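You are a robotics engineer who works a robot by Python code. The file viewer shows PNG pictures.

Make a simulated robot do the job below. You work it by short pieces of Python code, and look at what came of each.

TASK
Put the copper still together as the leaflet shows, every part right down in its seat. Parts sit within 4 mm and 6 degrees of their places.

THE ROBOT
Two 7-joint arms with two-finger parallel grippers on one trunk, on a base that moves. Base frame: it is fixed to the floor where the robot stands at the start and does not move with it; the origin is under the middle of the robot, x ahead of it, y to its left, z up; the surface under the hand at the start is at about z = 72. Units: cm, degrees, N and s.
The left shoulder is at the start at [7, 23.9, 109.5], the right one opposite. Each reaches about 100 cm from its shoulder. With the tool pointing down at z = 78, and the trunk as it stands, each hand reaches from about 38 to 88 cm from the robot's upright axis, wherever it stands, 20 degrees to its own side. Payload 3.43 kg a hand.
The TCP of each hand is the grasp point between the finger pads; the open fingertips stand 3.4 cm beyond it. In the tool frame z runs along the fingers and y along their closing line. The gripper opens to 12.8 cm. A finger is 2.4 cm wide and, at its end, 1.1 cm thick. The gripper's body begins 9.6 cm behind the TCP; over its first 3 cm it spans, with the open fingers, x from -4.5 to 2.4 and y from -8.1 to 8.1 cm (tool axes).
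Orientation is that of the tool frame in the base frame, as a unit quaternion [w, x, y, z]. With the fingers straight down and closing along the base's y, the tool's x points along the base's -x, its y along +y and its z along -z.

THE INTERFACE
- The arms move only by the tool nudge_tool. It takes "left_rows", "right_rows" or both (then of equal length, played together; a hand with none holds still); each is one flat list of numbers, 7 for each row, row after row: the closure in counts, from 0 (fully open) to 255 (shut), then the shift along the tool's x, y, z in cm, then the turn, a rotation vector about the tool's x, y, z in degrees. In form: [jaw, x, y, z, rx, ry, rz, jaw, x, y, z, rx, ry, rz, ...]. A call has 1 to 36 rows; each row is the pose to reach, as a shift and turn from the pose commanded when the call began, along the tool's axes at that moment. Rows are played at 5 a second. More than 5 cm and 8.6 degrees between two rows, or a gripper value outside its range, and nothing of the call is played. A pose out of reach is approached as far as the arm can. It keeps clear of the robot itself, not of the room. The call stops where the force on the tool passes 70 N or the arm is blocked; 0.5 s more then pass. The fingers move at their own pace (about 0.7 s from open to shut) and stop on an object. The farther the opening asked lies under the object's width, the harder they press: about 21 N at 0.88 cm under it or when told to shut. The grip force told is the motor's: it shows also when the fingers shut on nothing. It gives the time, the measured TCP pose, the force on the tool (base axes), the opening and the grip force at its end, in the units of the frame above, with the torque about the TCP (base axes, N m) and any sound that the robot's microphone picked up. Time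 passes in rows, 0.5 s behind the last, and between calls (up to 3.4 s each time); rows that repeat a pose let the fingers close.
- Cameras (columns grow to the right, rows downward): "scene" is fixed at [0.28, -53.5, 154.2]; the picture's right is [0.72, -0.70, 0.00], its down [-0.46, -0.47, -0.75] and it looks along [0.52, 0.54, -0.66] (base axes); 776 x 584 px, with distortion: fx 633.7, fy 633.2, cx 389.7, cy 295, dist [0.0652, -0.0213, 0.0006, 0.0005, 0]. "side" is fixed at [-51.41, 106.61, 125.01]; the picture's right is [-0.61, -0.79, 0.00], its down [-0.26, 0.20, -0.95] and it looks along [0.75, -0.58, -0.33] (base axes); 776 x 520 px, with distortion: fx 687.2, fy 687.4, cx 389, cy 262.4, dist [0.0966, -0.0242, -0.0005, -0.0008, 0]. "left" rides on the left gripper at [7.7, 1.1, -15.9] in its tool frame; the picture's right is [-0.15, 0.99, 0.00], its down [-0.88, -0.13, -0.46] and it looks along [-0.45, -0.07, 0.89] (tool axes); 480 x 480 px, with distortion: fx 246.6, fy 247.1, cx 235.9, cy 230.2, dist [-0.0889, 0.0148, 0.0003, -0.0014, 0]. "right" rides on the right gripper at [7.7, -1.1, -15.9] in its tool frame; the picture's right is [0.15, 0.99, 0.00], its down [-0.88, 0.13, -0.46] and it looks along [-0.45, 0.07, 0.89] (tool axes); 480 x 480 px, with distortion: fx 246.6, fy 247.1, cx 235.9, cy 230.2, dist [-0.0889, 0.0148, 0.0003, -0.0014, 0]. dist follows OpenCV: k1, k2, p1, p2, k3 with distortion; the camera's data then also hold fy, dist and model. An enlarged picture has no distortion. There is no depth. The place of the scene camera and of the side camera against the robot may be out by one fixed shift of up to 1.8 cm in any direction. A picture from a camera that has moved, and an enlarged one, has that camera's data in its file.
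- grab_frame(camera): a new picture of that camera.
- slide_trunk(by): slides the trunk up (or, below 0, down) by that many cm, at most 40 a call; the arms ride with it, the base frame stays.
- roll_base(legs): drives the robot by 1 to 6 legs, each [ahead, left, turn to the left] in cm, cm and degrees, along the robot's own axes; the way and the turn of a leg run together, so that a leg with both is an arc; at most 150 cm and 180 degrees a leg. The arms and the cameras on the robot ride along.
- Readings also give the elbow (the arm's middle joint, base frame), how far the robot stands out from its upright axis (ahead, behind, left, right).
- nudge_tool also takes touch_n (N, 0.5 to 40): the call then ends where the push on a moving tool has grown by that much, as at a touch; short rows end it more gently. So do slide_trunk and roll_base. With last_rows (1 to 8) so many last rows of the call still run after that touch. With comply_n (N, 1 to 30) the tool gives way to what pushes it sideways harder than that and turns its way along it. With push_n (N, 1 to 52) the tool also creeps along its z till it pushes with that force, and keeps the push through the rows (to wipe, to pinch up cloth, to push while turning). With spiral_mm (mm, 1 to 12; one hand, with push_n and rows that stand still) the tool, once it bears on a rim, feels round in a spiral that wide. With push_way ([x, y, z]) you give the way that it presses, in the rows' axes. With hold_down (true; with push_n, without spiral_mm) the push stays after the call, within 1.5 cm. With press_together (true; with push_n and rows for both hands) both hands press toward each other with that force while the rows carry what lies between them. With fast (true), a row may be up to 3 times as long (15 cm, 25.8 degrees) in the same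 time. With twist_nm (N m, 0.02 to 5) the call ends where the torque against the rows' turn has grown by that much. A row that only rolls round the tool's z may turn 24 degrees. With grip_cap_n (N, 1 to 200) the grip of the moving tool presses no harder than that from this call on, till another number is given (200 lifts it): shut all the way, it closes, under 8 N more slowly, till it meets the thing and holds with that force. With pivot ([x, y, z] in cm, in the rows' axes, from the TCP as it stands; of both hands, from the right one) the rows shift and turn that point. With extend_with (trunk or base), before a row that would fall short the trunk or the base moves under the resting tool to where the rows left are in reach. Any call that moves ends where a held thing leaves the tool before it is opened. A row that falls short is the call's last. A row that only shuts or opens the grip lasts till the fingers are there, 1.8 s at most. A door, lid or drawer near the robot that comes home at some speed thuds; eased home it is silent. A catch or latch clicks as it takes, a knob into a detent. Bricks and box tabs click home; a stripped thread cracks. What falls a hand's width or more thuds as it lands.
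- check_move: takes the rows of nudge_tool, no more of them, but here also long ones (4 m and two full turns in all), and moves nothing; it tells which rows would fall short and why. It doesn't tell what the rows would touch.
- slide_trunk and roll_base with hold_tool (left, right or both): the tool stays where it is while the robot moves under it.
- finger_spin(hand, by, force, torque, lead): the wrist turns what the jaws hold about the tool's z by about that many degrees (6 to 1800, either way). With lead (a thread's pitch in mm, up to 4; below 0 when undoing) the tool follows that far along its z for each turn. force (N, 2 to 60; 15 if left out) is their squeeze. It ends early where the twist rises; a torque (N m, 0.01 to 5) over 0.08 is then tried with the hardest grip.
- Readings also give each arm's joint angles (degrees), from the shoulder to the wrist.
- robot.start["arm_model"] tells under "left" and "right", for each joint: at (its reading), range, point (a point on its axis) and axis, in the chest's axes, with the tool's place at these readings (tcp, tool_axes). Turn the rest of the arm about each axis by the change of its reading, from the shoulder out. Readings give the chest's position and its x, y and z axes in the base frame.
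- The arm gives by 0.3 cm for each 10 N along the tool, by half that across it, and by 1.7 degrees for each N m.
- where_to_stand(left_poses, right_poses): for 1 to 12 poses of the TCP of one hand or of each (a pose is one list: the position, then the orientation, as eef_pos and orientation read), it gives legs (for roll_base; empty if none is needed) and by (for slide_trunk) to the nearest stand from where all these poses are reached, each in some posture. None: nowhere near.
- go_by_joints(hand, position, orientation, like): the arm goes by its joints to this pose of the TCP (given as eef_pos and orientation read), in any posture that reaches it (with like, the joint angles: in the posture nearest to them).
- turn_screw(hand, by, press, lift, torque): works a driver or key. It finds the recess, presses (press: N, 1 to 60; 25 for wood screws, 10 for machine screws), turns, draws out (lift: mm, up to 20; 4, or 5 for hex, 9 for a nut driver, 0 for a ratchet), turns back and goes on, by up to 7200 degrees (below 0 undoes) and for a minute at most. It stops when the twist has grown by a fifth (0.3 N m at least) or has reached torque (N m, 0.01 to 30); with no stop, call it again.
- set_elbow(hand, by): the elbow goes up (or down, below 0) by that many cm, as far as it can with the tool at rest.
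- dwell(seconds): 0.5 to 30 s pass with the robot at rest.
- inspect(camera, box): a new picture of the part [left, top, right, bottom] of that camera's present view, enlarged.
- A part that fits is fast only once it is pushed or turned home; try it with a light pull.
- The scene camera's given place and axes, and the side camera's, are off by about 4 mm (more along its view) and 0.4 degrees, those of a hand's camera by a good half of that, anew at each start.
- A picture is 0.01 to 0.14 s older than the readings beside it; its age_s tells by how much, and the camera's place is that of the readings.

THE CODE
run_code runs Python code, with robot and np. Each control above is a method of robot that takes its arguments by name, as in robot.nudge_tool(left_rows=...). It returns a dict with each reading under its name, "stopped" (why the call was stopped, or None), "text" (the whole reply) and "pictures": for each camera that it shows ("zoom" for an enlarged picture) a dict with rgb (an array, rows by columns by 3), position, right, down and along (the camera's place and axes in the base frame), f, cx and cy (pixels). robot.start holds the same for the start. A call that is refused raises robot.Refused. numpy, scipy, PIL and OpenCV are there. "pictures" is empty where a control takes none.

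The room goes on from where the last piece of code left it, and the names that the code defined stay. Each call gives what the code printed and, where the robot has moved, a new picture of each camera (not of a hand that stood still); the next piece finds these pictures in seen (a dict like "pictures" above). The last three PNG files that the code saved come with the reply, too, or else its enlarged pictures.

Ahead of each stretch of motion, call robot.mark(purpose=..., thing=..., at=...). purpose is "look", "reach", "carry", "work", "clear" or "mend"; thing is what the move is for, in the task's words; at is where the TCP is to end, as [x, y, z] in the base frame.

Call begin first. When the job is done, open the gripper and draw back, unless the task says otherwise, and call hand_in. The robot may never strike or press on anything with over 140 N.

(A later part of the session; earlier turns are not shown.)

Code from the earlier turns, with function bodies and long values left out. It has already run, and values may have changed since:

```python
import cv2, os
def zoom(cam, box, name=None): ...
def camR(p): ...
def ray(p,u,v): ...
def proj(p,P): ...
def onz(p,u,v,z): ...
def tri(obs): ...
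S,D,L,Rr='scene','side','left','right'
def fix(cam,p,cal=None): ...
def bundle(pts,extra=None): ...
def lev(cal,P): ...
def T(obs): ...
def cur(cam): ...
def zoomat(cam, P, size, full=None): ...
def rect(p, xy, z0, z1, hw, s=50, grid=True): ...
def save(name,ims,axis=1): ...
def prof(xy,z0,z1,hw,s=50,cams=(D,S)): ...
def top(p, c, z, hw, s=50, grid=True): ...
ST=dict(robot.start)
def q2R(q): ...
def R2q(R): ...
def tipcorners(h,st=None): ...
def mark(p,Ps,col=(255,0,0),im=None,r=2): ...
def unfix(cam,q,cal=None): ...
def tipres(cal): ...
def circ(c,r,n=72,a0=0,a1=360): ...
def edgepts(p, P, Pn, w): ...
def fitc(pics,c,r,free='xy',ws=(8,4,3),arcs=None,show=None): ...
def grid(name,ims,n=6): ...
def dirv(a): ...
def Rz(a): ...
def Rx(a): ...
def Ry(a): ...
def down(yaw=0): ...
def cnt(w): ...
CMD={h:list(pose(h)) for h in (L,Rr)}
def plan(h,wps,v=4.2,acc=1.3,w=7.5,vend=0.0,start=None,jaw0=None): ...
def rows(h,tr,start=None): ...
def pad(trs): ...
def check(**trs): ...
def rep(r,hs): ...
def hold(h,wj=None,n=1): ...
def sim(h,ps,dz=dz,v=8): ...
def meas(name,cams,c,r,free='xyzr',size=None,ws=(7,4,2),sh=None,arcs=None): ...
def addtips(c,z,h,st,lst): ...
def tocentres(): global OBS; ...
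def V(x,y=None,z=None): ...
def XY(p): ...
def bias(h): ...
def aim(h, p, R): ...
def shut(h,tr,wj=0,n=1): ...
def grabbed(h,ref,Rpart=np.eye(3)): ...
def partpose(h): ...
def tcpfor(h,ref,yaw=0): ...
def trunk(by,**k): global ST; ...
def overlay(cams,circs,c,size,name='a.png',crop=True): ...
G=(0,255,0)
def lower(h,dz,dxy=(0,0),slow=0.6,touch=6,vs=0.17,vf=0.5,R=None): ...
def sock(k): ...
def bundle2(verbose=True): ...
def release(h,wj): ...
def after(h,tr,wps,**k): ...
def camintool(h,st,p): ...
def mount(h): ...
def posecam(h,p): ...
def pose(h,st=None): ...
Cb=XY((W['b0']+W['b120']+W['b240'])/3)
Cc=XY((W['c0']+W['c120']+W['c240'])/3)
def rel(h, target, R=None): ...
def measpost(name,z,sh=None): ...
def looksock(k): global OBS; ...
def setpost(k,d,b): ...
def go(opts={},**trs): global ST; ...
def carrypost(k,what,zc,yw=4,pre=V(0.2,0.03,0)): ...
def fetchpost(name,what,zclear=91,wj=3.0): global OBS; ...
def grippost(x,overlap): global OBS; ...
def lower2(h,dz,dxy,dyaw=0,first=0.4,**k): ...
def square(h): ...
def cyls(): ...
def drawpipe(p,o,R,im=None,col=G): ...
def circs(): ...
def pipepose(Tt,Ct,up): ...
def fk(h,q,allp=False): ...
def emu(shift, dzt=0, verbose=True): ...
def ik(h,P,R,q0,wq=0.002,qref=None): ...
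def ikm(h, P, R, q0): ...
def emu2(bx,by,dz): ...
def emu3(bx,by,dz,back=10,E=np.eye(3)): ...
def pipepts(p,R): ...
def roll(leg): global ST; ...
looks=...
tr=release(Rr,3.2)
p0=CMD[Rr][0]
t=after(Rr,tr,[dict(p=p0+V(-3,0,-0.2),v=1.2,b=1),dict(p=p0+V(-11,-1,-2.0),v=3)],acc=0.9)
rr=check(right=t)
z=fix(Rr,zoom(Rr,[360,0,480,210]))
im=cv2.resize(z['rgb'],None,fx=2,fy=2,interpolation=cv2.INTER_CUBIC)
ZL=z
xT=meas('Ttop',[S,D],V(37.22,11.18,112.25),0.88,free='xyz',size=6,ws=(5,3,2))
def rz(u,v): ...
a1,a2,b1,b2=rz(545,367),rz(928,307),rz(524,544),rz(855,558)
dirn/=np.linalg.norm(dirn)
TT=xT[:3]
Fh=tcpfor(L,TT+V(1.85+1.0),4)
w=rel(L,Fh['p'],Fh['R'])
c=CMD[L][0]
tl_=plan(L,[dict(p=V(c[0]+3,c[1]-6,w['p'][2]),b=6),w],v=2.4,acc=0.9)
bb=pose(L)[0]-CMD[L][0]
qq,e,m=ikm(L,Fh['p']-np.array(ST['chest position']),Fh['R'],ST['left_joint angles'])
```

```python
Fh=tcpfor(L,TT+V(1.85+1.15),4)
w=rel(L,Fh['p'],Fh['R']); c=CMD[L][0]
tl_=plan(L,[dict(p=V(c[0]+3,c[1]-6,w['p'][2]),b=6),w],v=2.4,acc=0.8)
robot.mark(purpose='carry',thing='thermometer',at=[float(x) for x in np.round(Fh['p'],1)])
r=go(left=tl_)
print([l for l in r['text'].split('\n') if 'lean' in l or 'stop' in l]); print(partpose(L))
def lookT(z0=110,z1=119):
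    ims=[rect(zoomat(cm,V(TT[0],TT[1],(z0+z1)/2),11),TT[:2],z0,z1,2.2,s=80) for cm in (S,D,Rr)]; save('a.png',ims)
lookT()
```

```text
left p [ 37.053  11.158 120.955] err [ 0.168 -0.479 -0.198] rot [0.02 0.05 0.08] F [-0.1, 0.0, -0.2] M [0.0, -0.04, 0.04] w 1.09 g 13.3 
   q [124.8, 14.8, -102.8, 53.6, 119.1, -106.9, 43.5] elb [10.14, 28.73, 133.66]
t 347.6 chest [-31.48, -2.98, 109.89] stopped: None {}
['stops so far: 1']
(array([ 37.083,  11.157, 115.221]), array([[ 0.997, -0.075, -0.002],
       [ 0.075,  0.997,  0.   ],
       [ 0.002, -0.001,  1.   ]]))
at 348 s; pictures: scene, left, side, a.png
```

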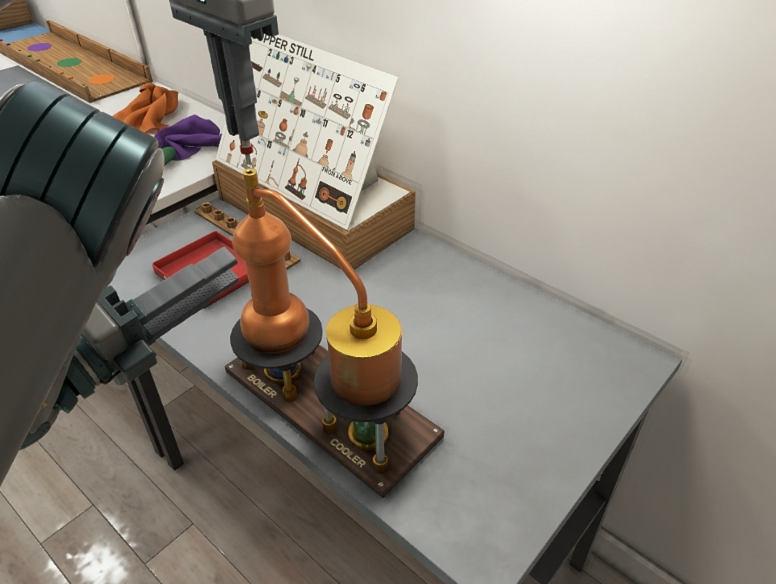

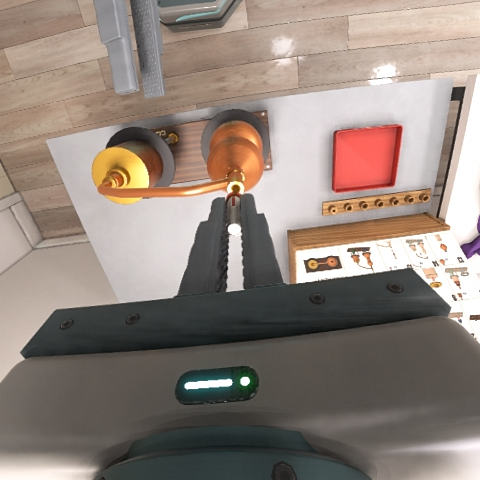

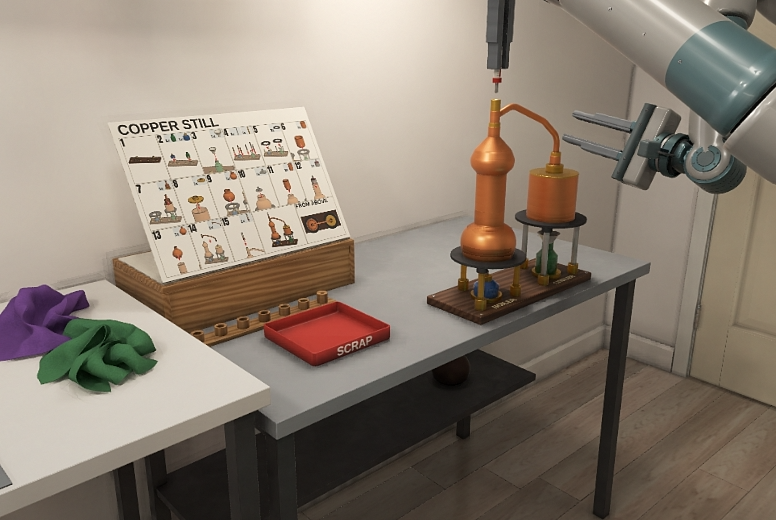

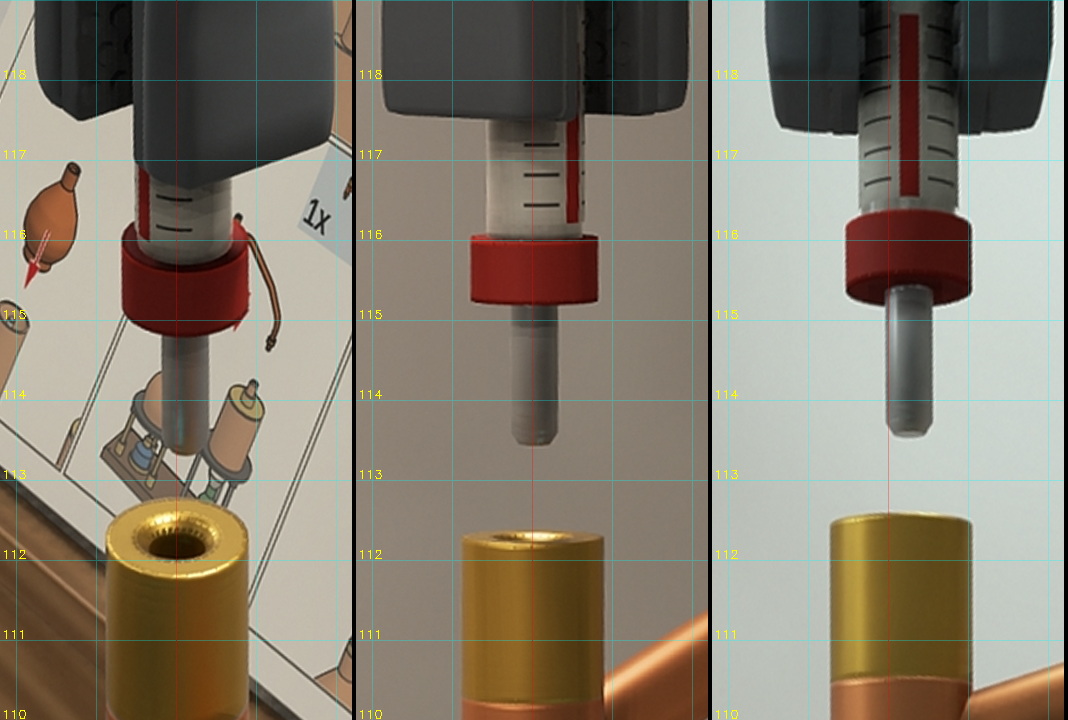

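```python
robot.mark(purpose='carry',thing='thermometer',at=[37.0,11.25,117.95])
r=lower(L,3.3,(-0.065,0.095),slow=0.7,touch=5)
lookT(108,117)
```

```text
left p [ 36.92   11.169 118.236] err [ 0.1   -0.563  0.   ] rot [-0.07  0.12 -0.32] F [1.4, 0.1, 1.8] M [0.03, -0.03, 0.04] w 1.09 g 13.4 
   q [123.7, 17.1, -103.8, 59.5, 119.2, -103.3, 45.7] elb [10.44, 30.6, 132.44]
t 350.6 chest [-31.43, -2.85, 109.92] stopped: stopped in row 11 (left hand): the force on the tool changed by as much as was asked; the commanded pose now lies on the row's line, as far along as the tool got {}
part at [ 36.943  11.159 112.503]
at 351 s; pictures: scene, left, side, a.png
```

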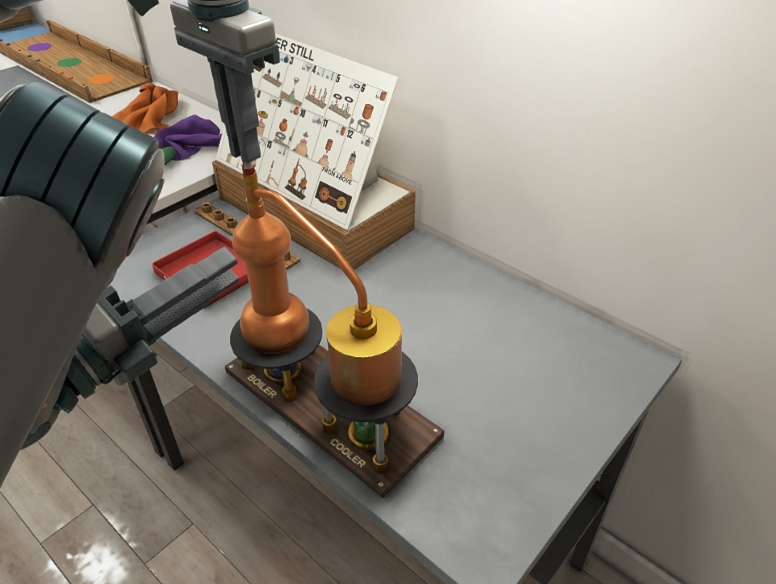

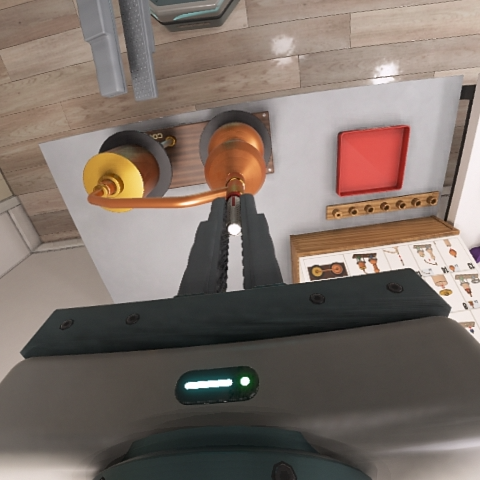

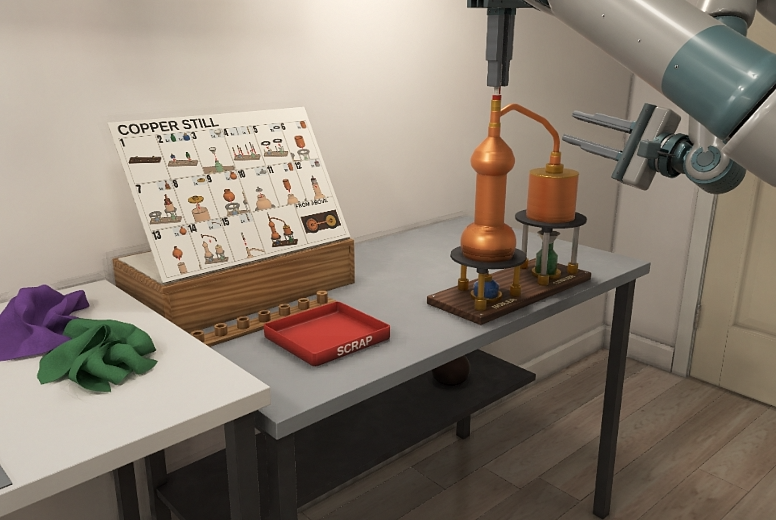

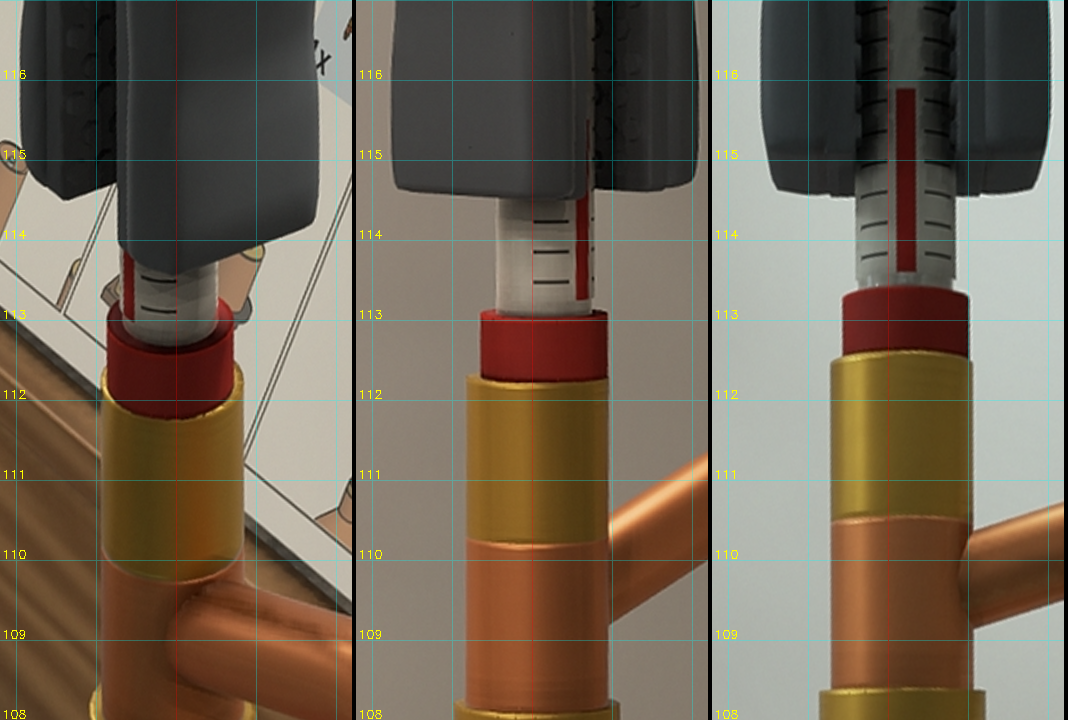

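```python
tr=release(L,4.5); p0=CMD[L][0]
t=after(L,tr,[dict(p=p0+V(-5,-0.35,0.3),v=1.6,b=2),dict(p=p0+V(-15,10,0),v=3.2)],acc=0.9)
rr=check(left=t)
if 'every row' in rr['text']:
    robot.mark(purpose='clear',thing='thermometer',at=[float(x) for x in np.round(pose(L)[0]+V(-15,10,0),1)])
    r=go(left=t)
    print([l for l in r['text'].split('\n') if 'lean' in l or 'stop' in l or 'sound' in l])
    lookT(106,119.5)
    z=zoomat(D,V(37.8,1,95),56); save('b.png',[z['rgb']])
    z=zoomat(S,V(37.8,1,95),50); save('c.png',[z['rgb']])
```

```text
12 rows: every row is in reach
left p [ 22.056  21.118 118.174] err [ 0.236 -0.614 -0.062] rot [-0.07  0.14 -0.32] F [0.7, -0.3, -0.5] M [-0.02, -0.01, 0.0] w 4.48 g 0.0 
   q [132.5, 40.5, -102.1, 96.2, 123.4, -102.4, 59.6] elb [1.37, 46.33, 133.06]
t 354.0 chest [-31.29, -2.8, 110.01] stopped: None {}
['stops so far: 1']
at 354 s; pictures: scene, left, side, a.png, b.png, c.png
```

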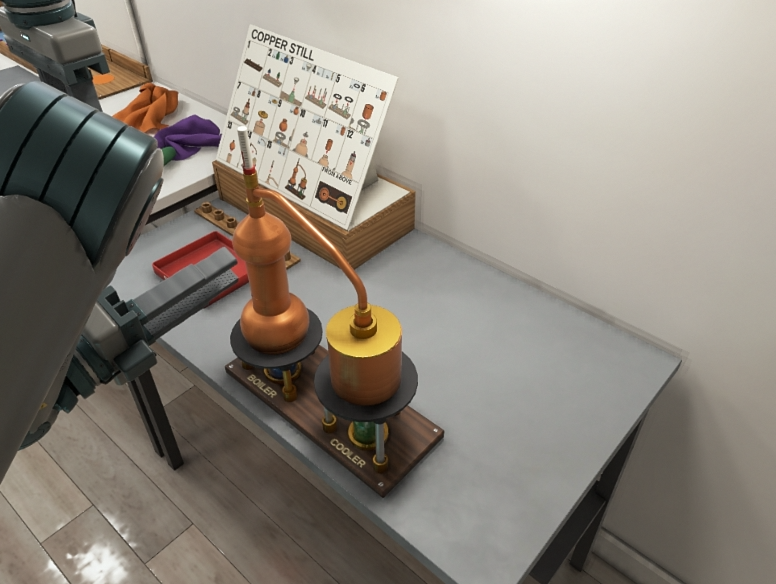

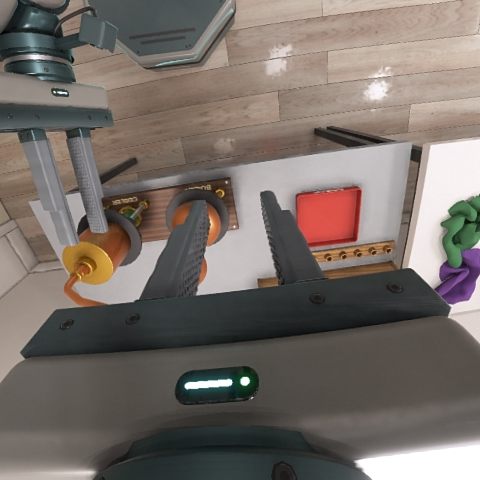

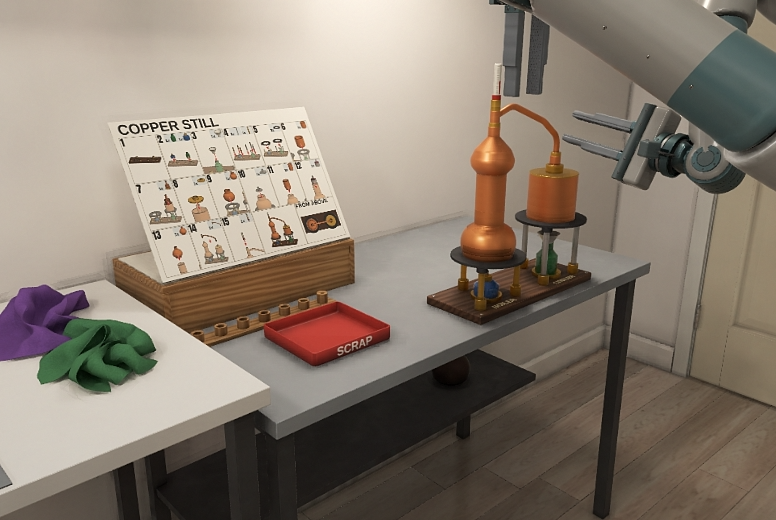

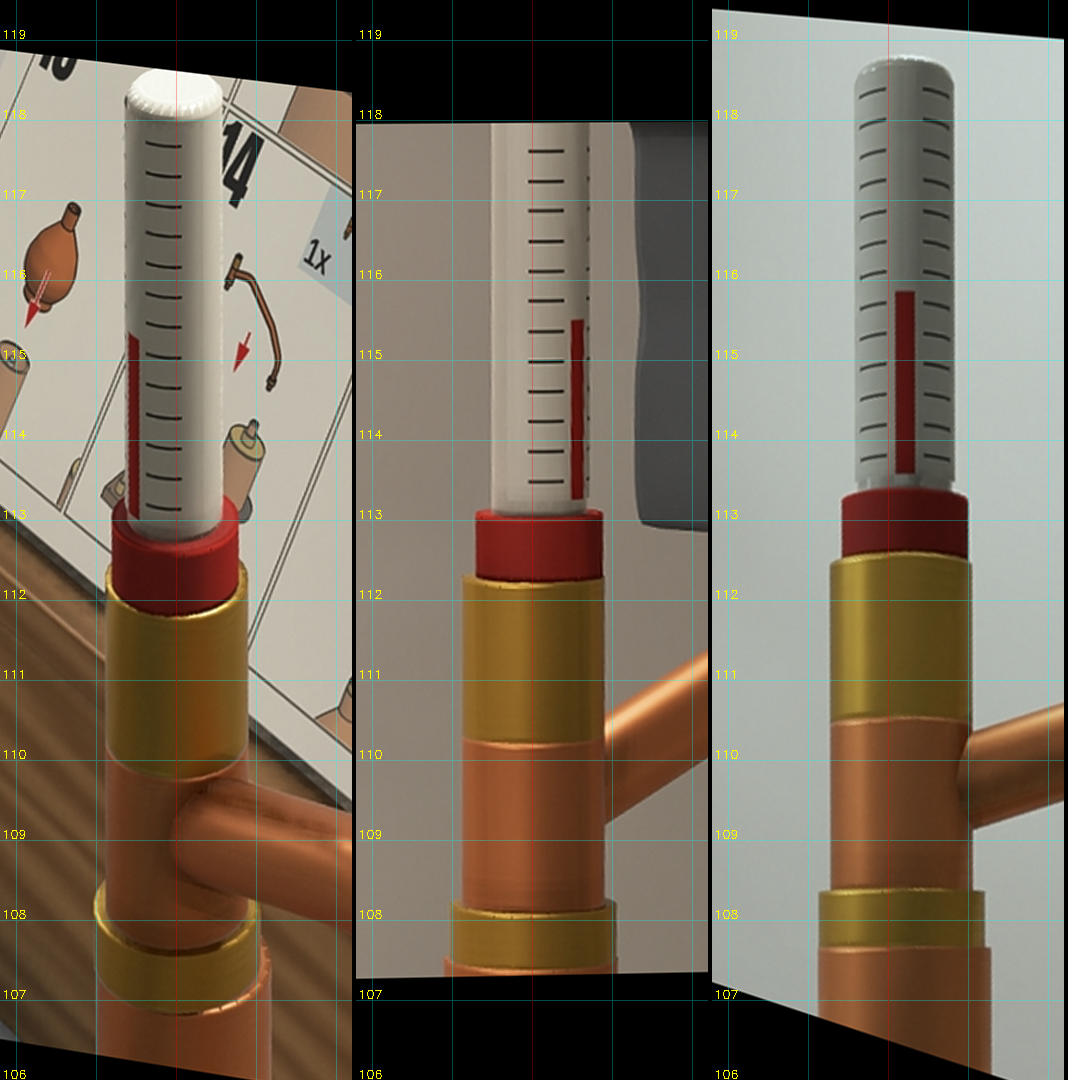

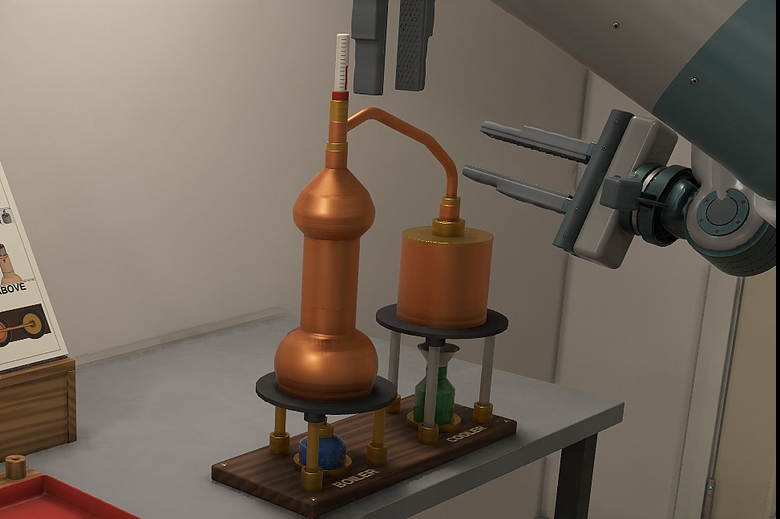

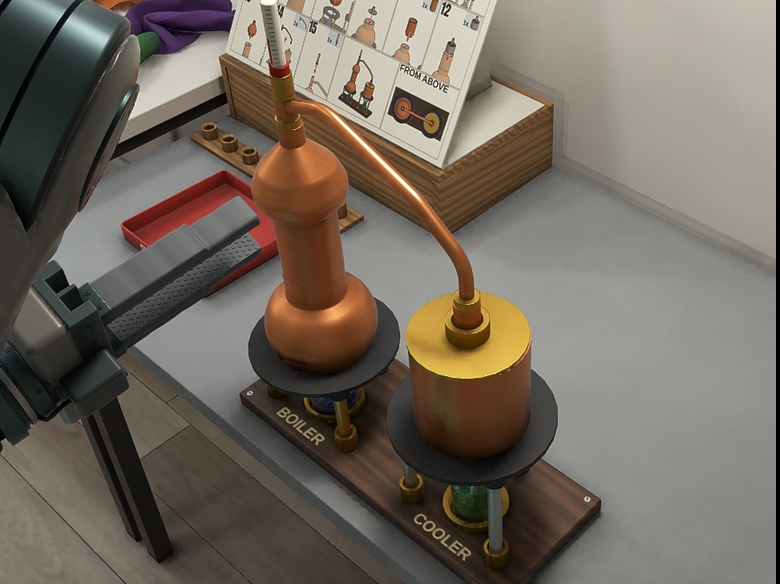

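```python
def strip(xy,z0,z1,hw,cam=D):
    return rect(zoomat(cam,V(xy[0],xy[1],(z0+z1)/2),z1-z0+3),xy,z0,z1,hw,s=45)
save('a.png',[strip(Cb[:2],72,91,9),strip(Cb[:2],90,109,7)])
save('b.png',[strip(Cc[:2],72,90,9),strip(Cc[:2],85,103,7)])
z=zoom(S,[275,150,360,215],'c.png')
```

```text
at 354 s; pictures: a.png, b.png, c.png
```

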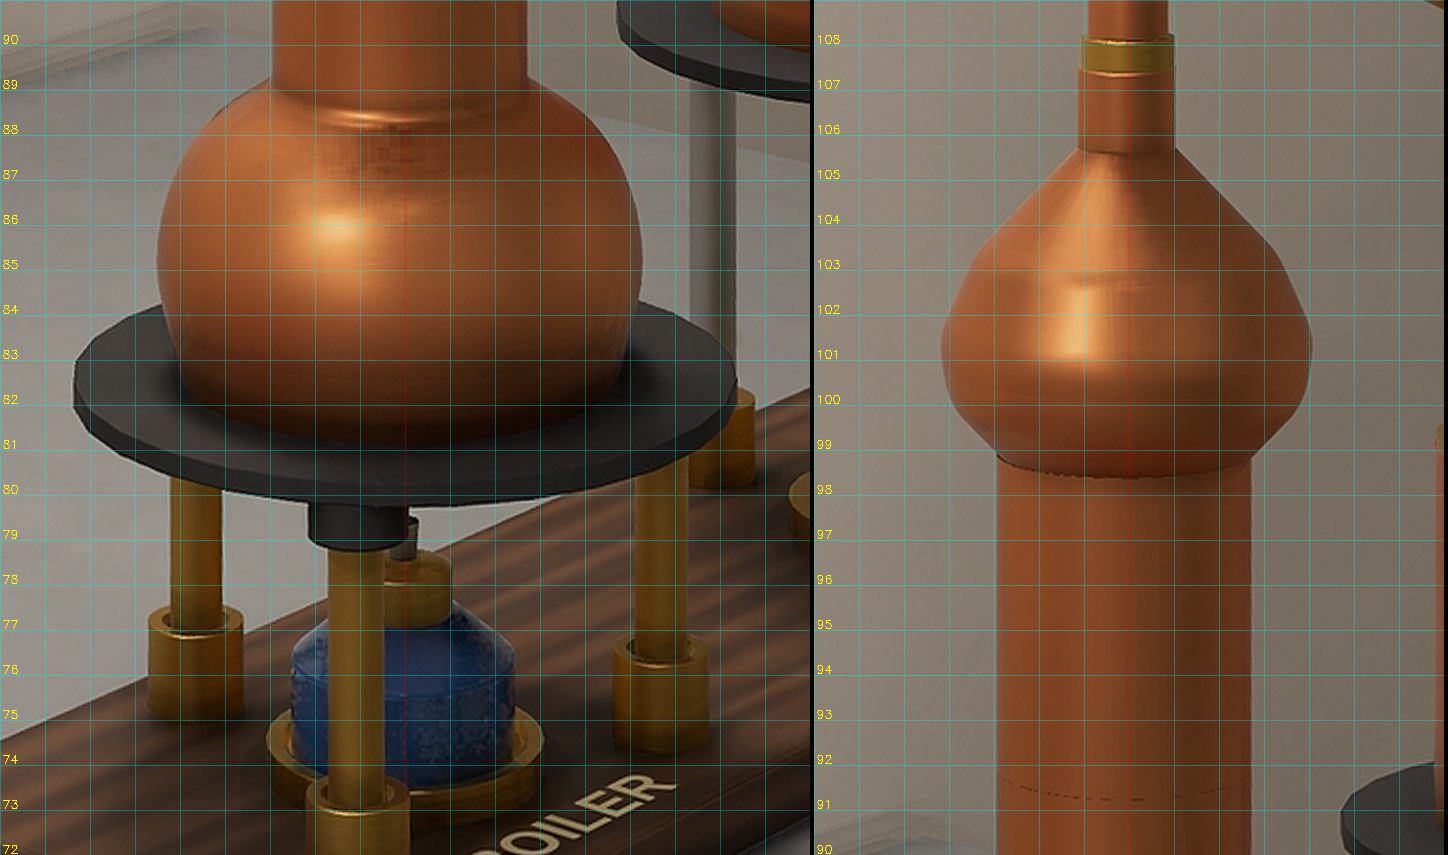

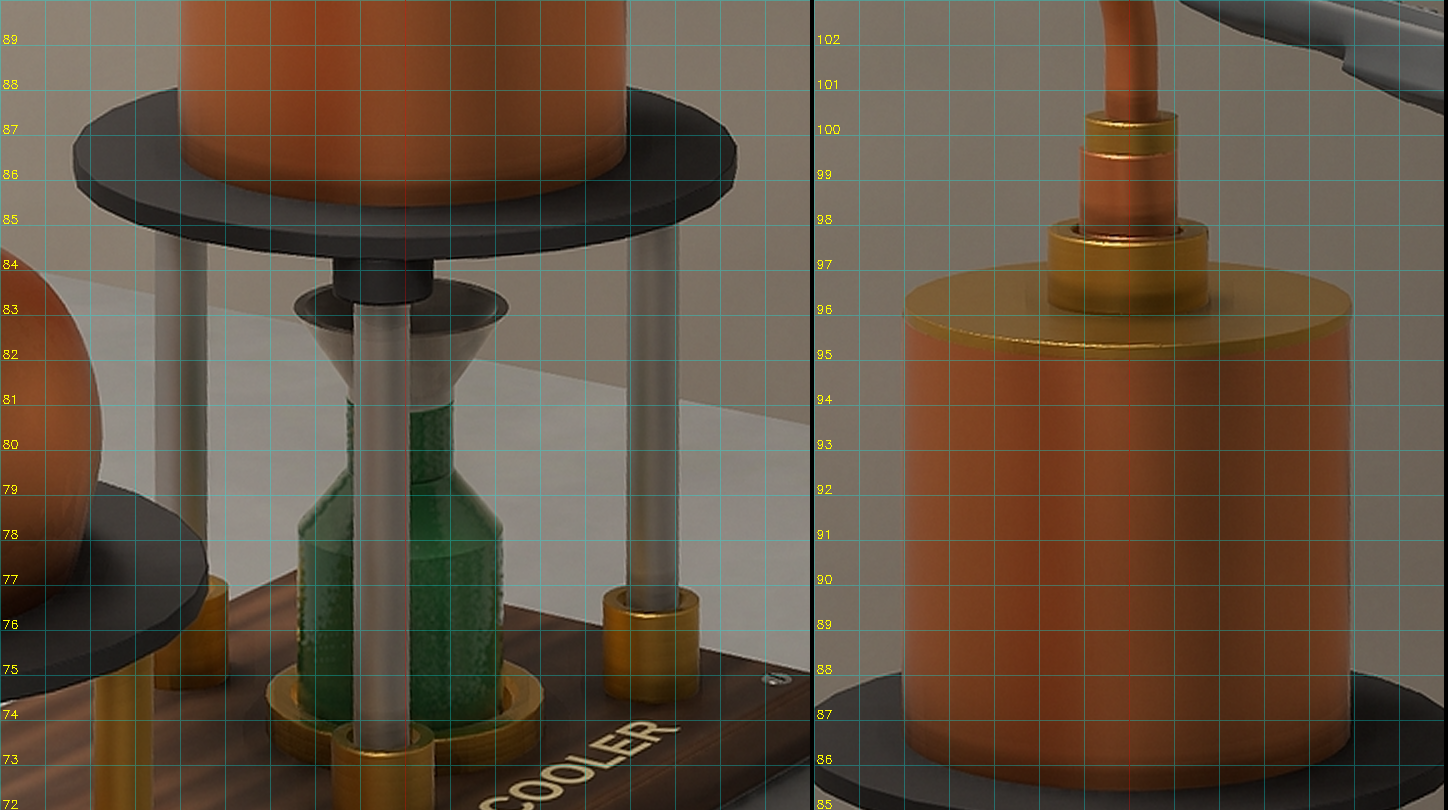

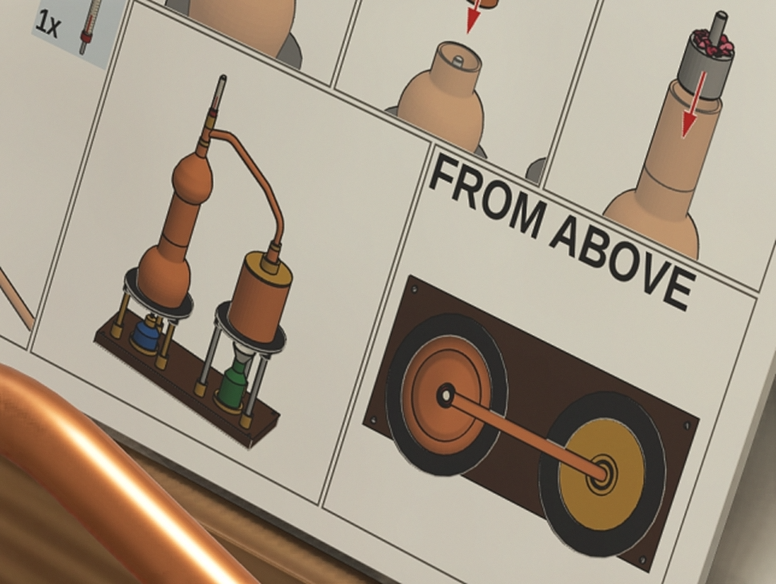

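Request:
hand_in()

```text
Handed in.
```

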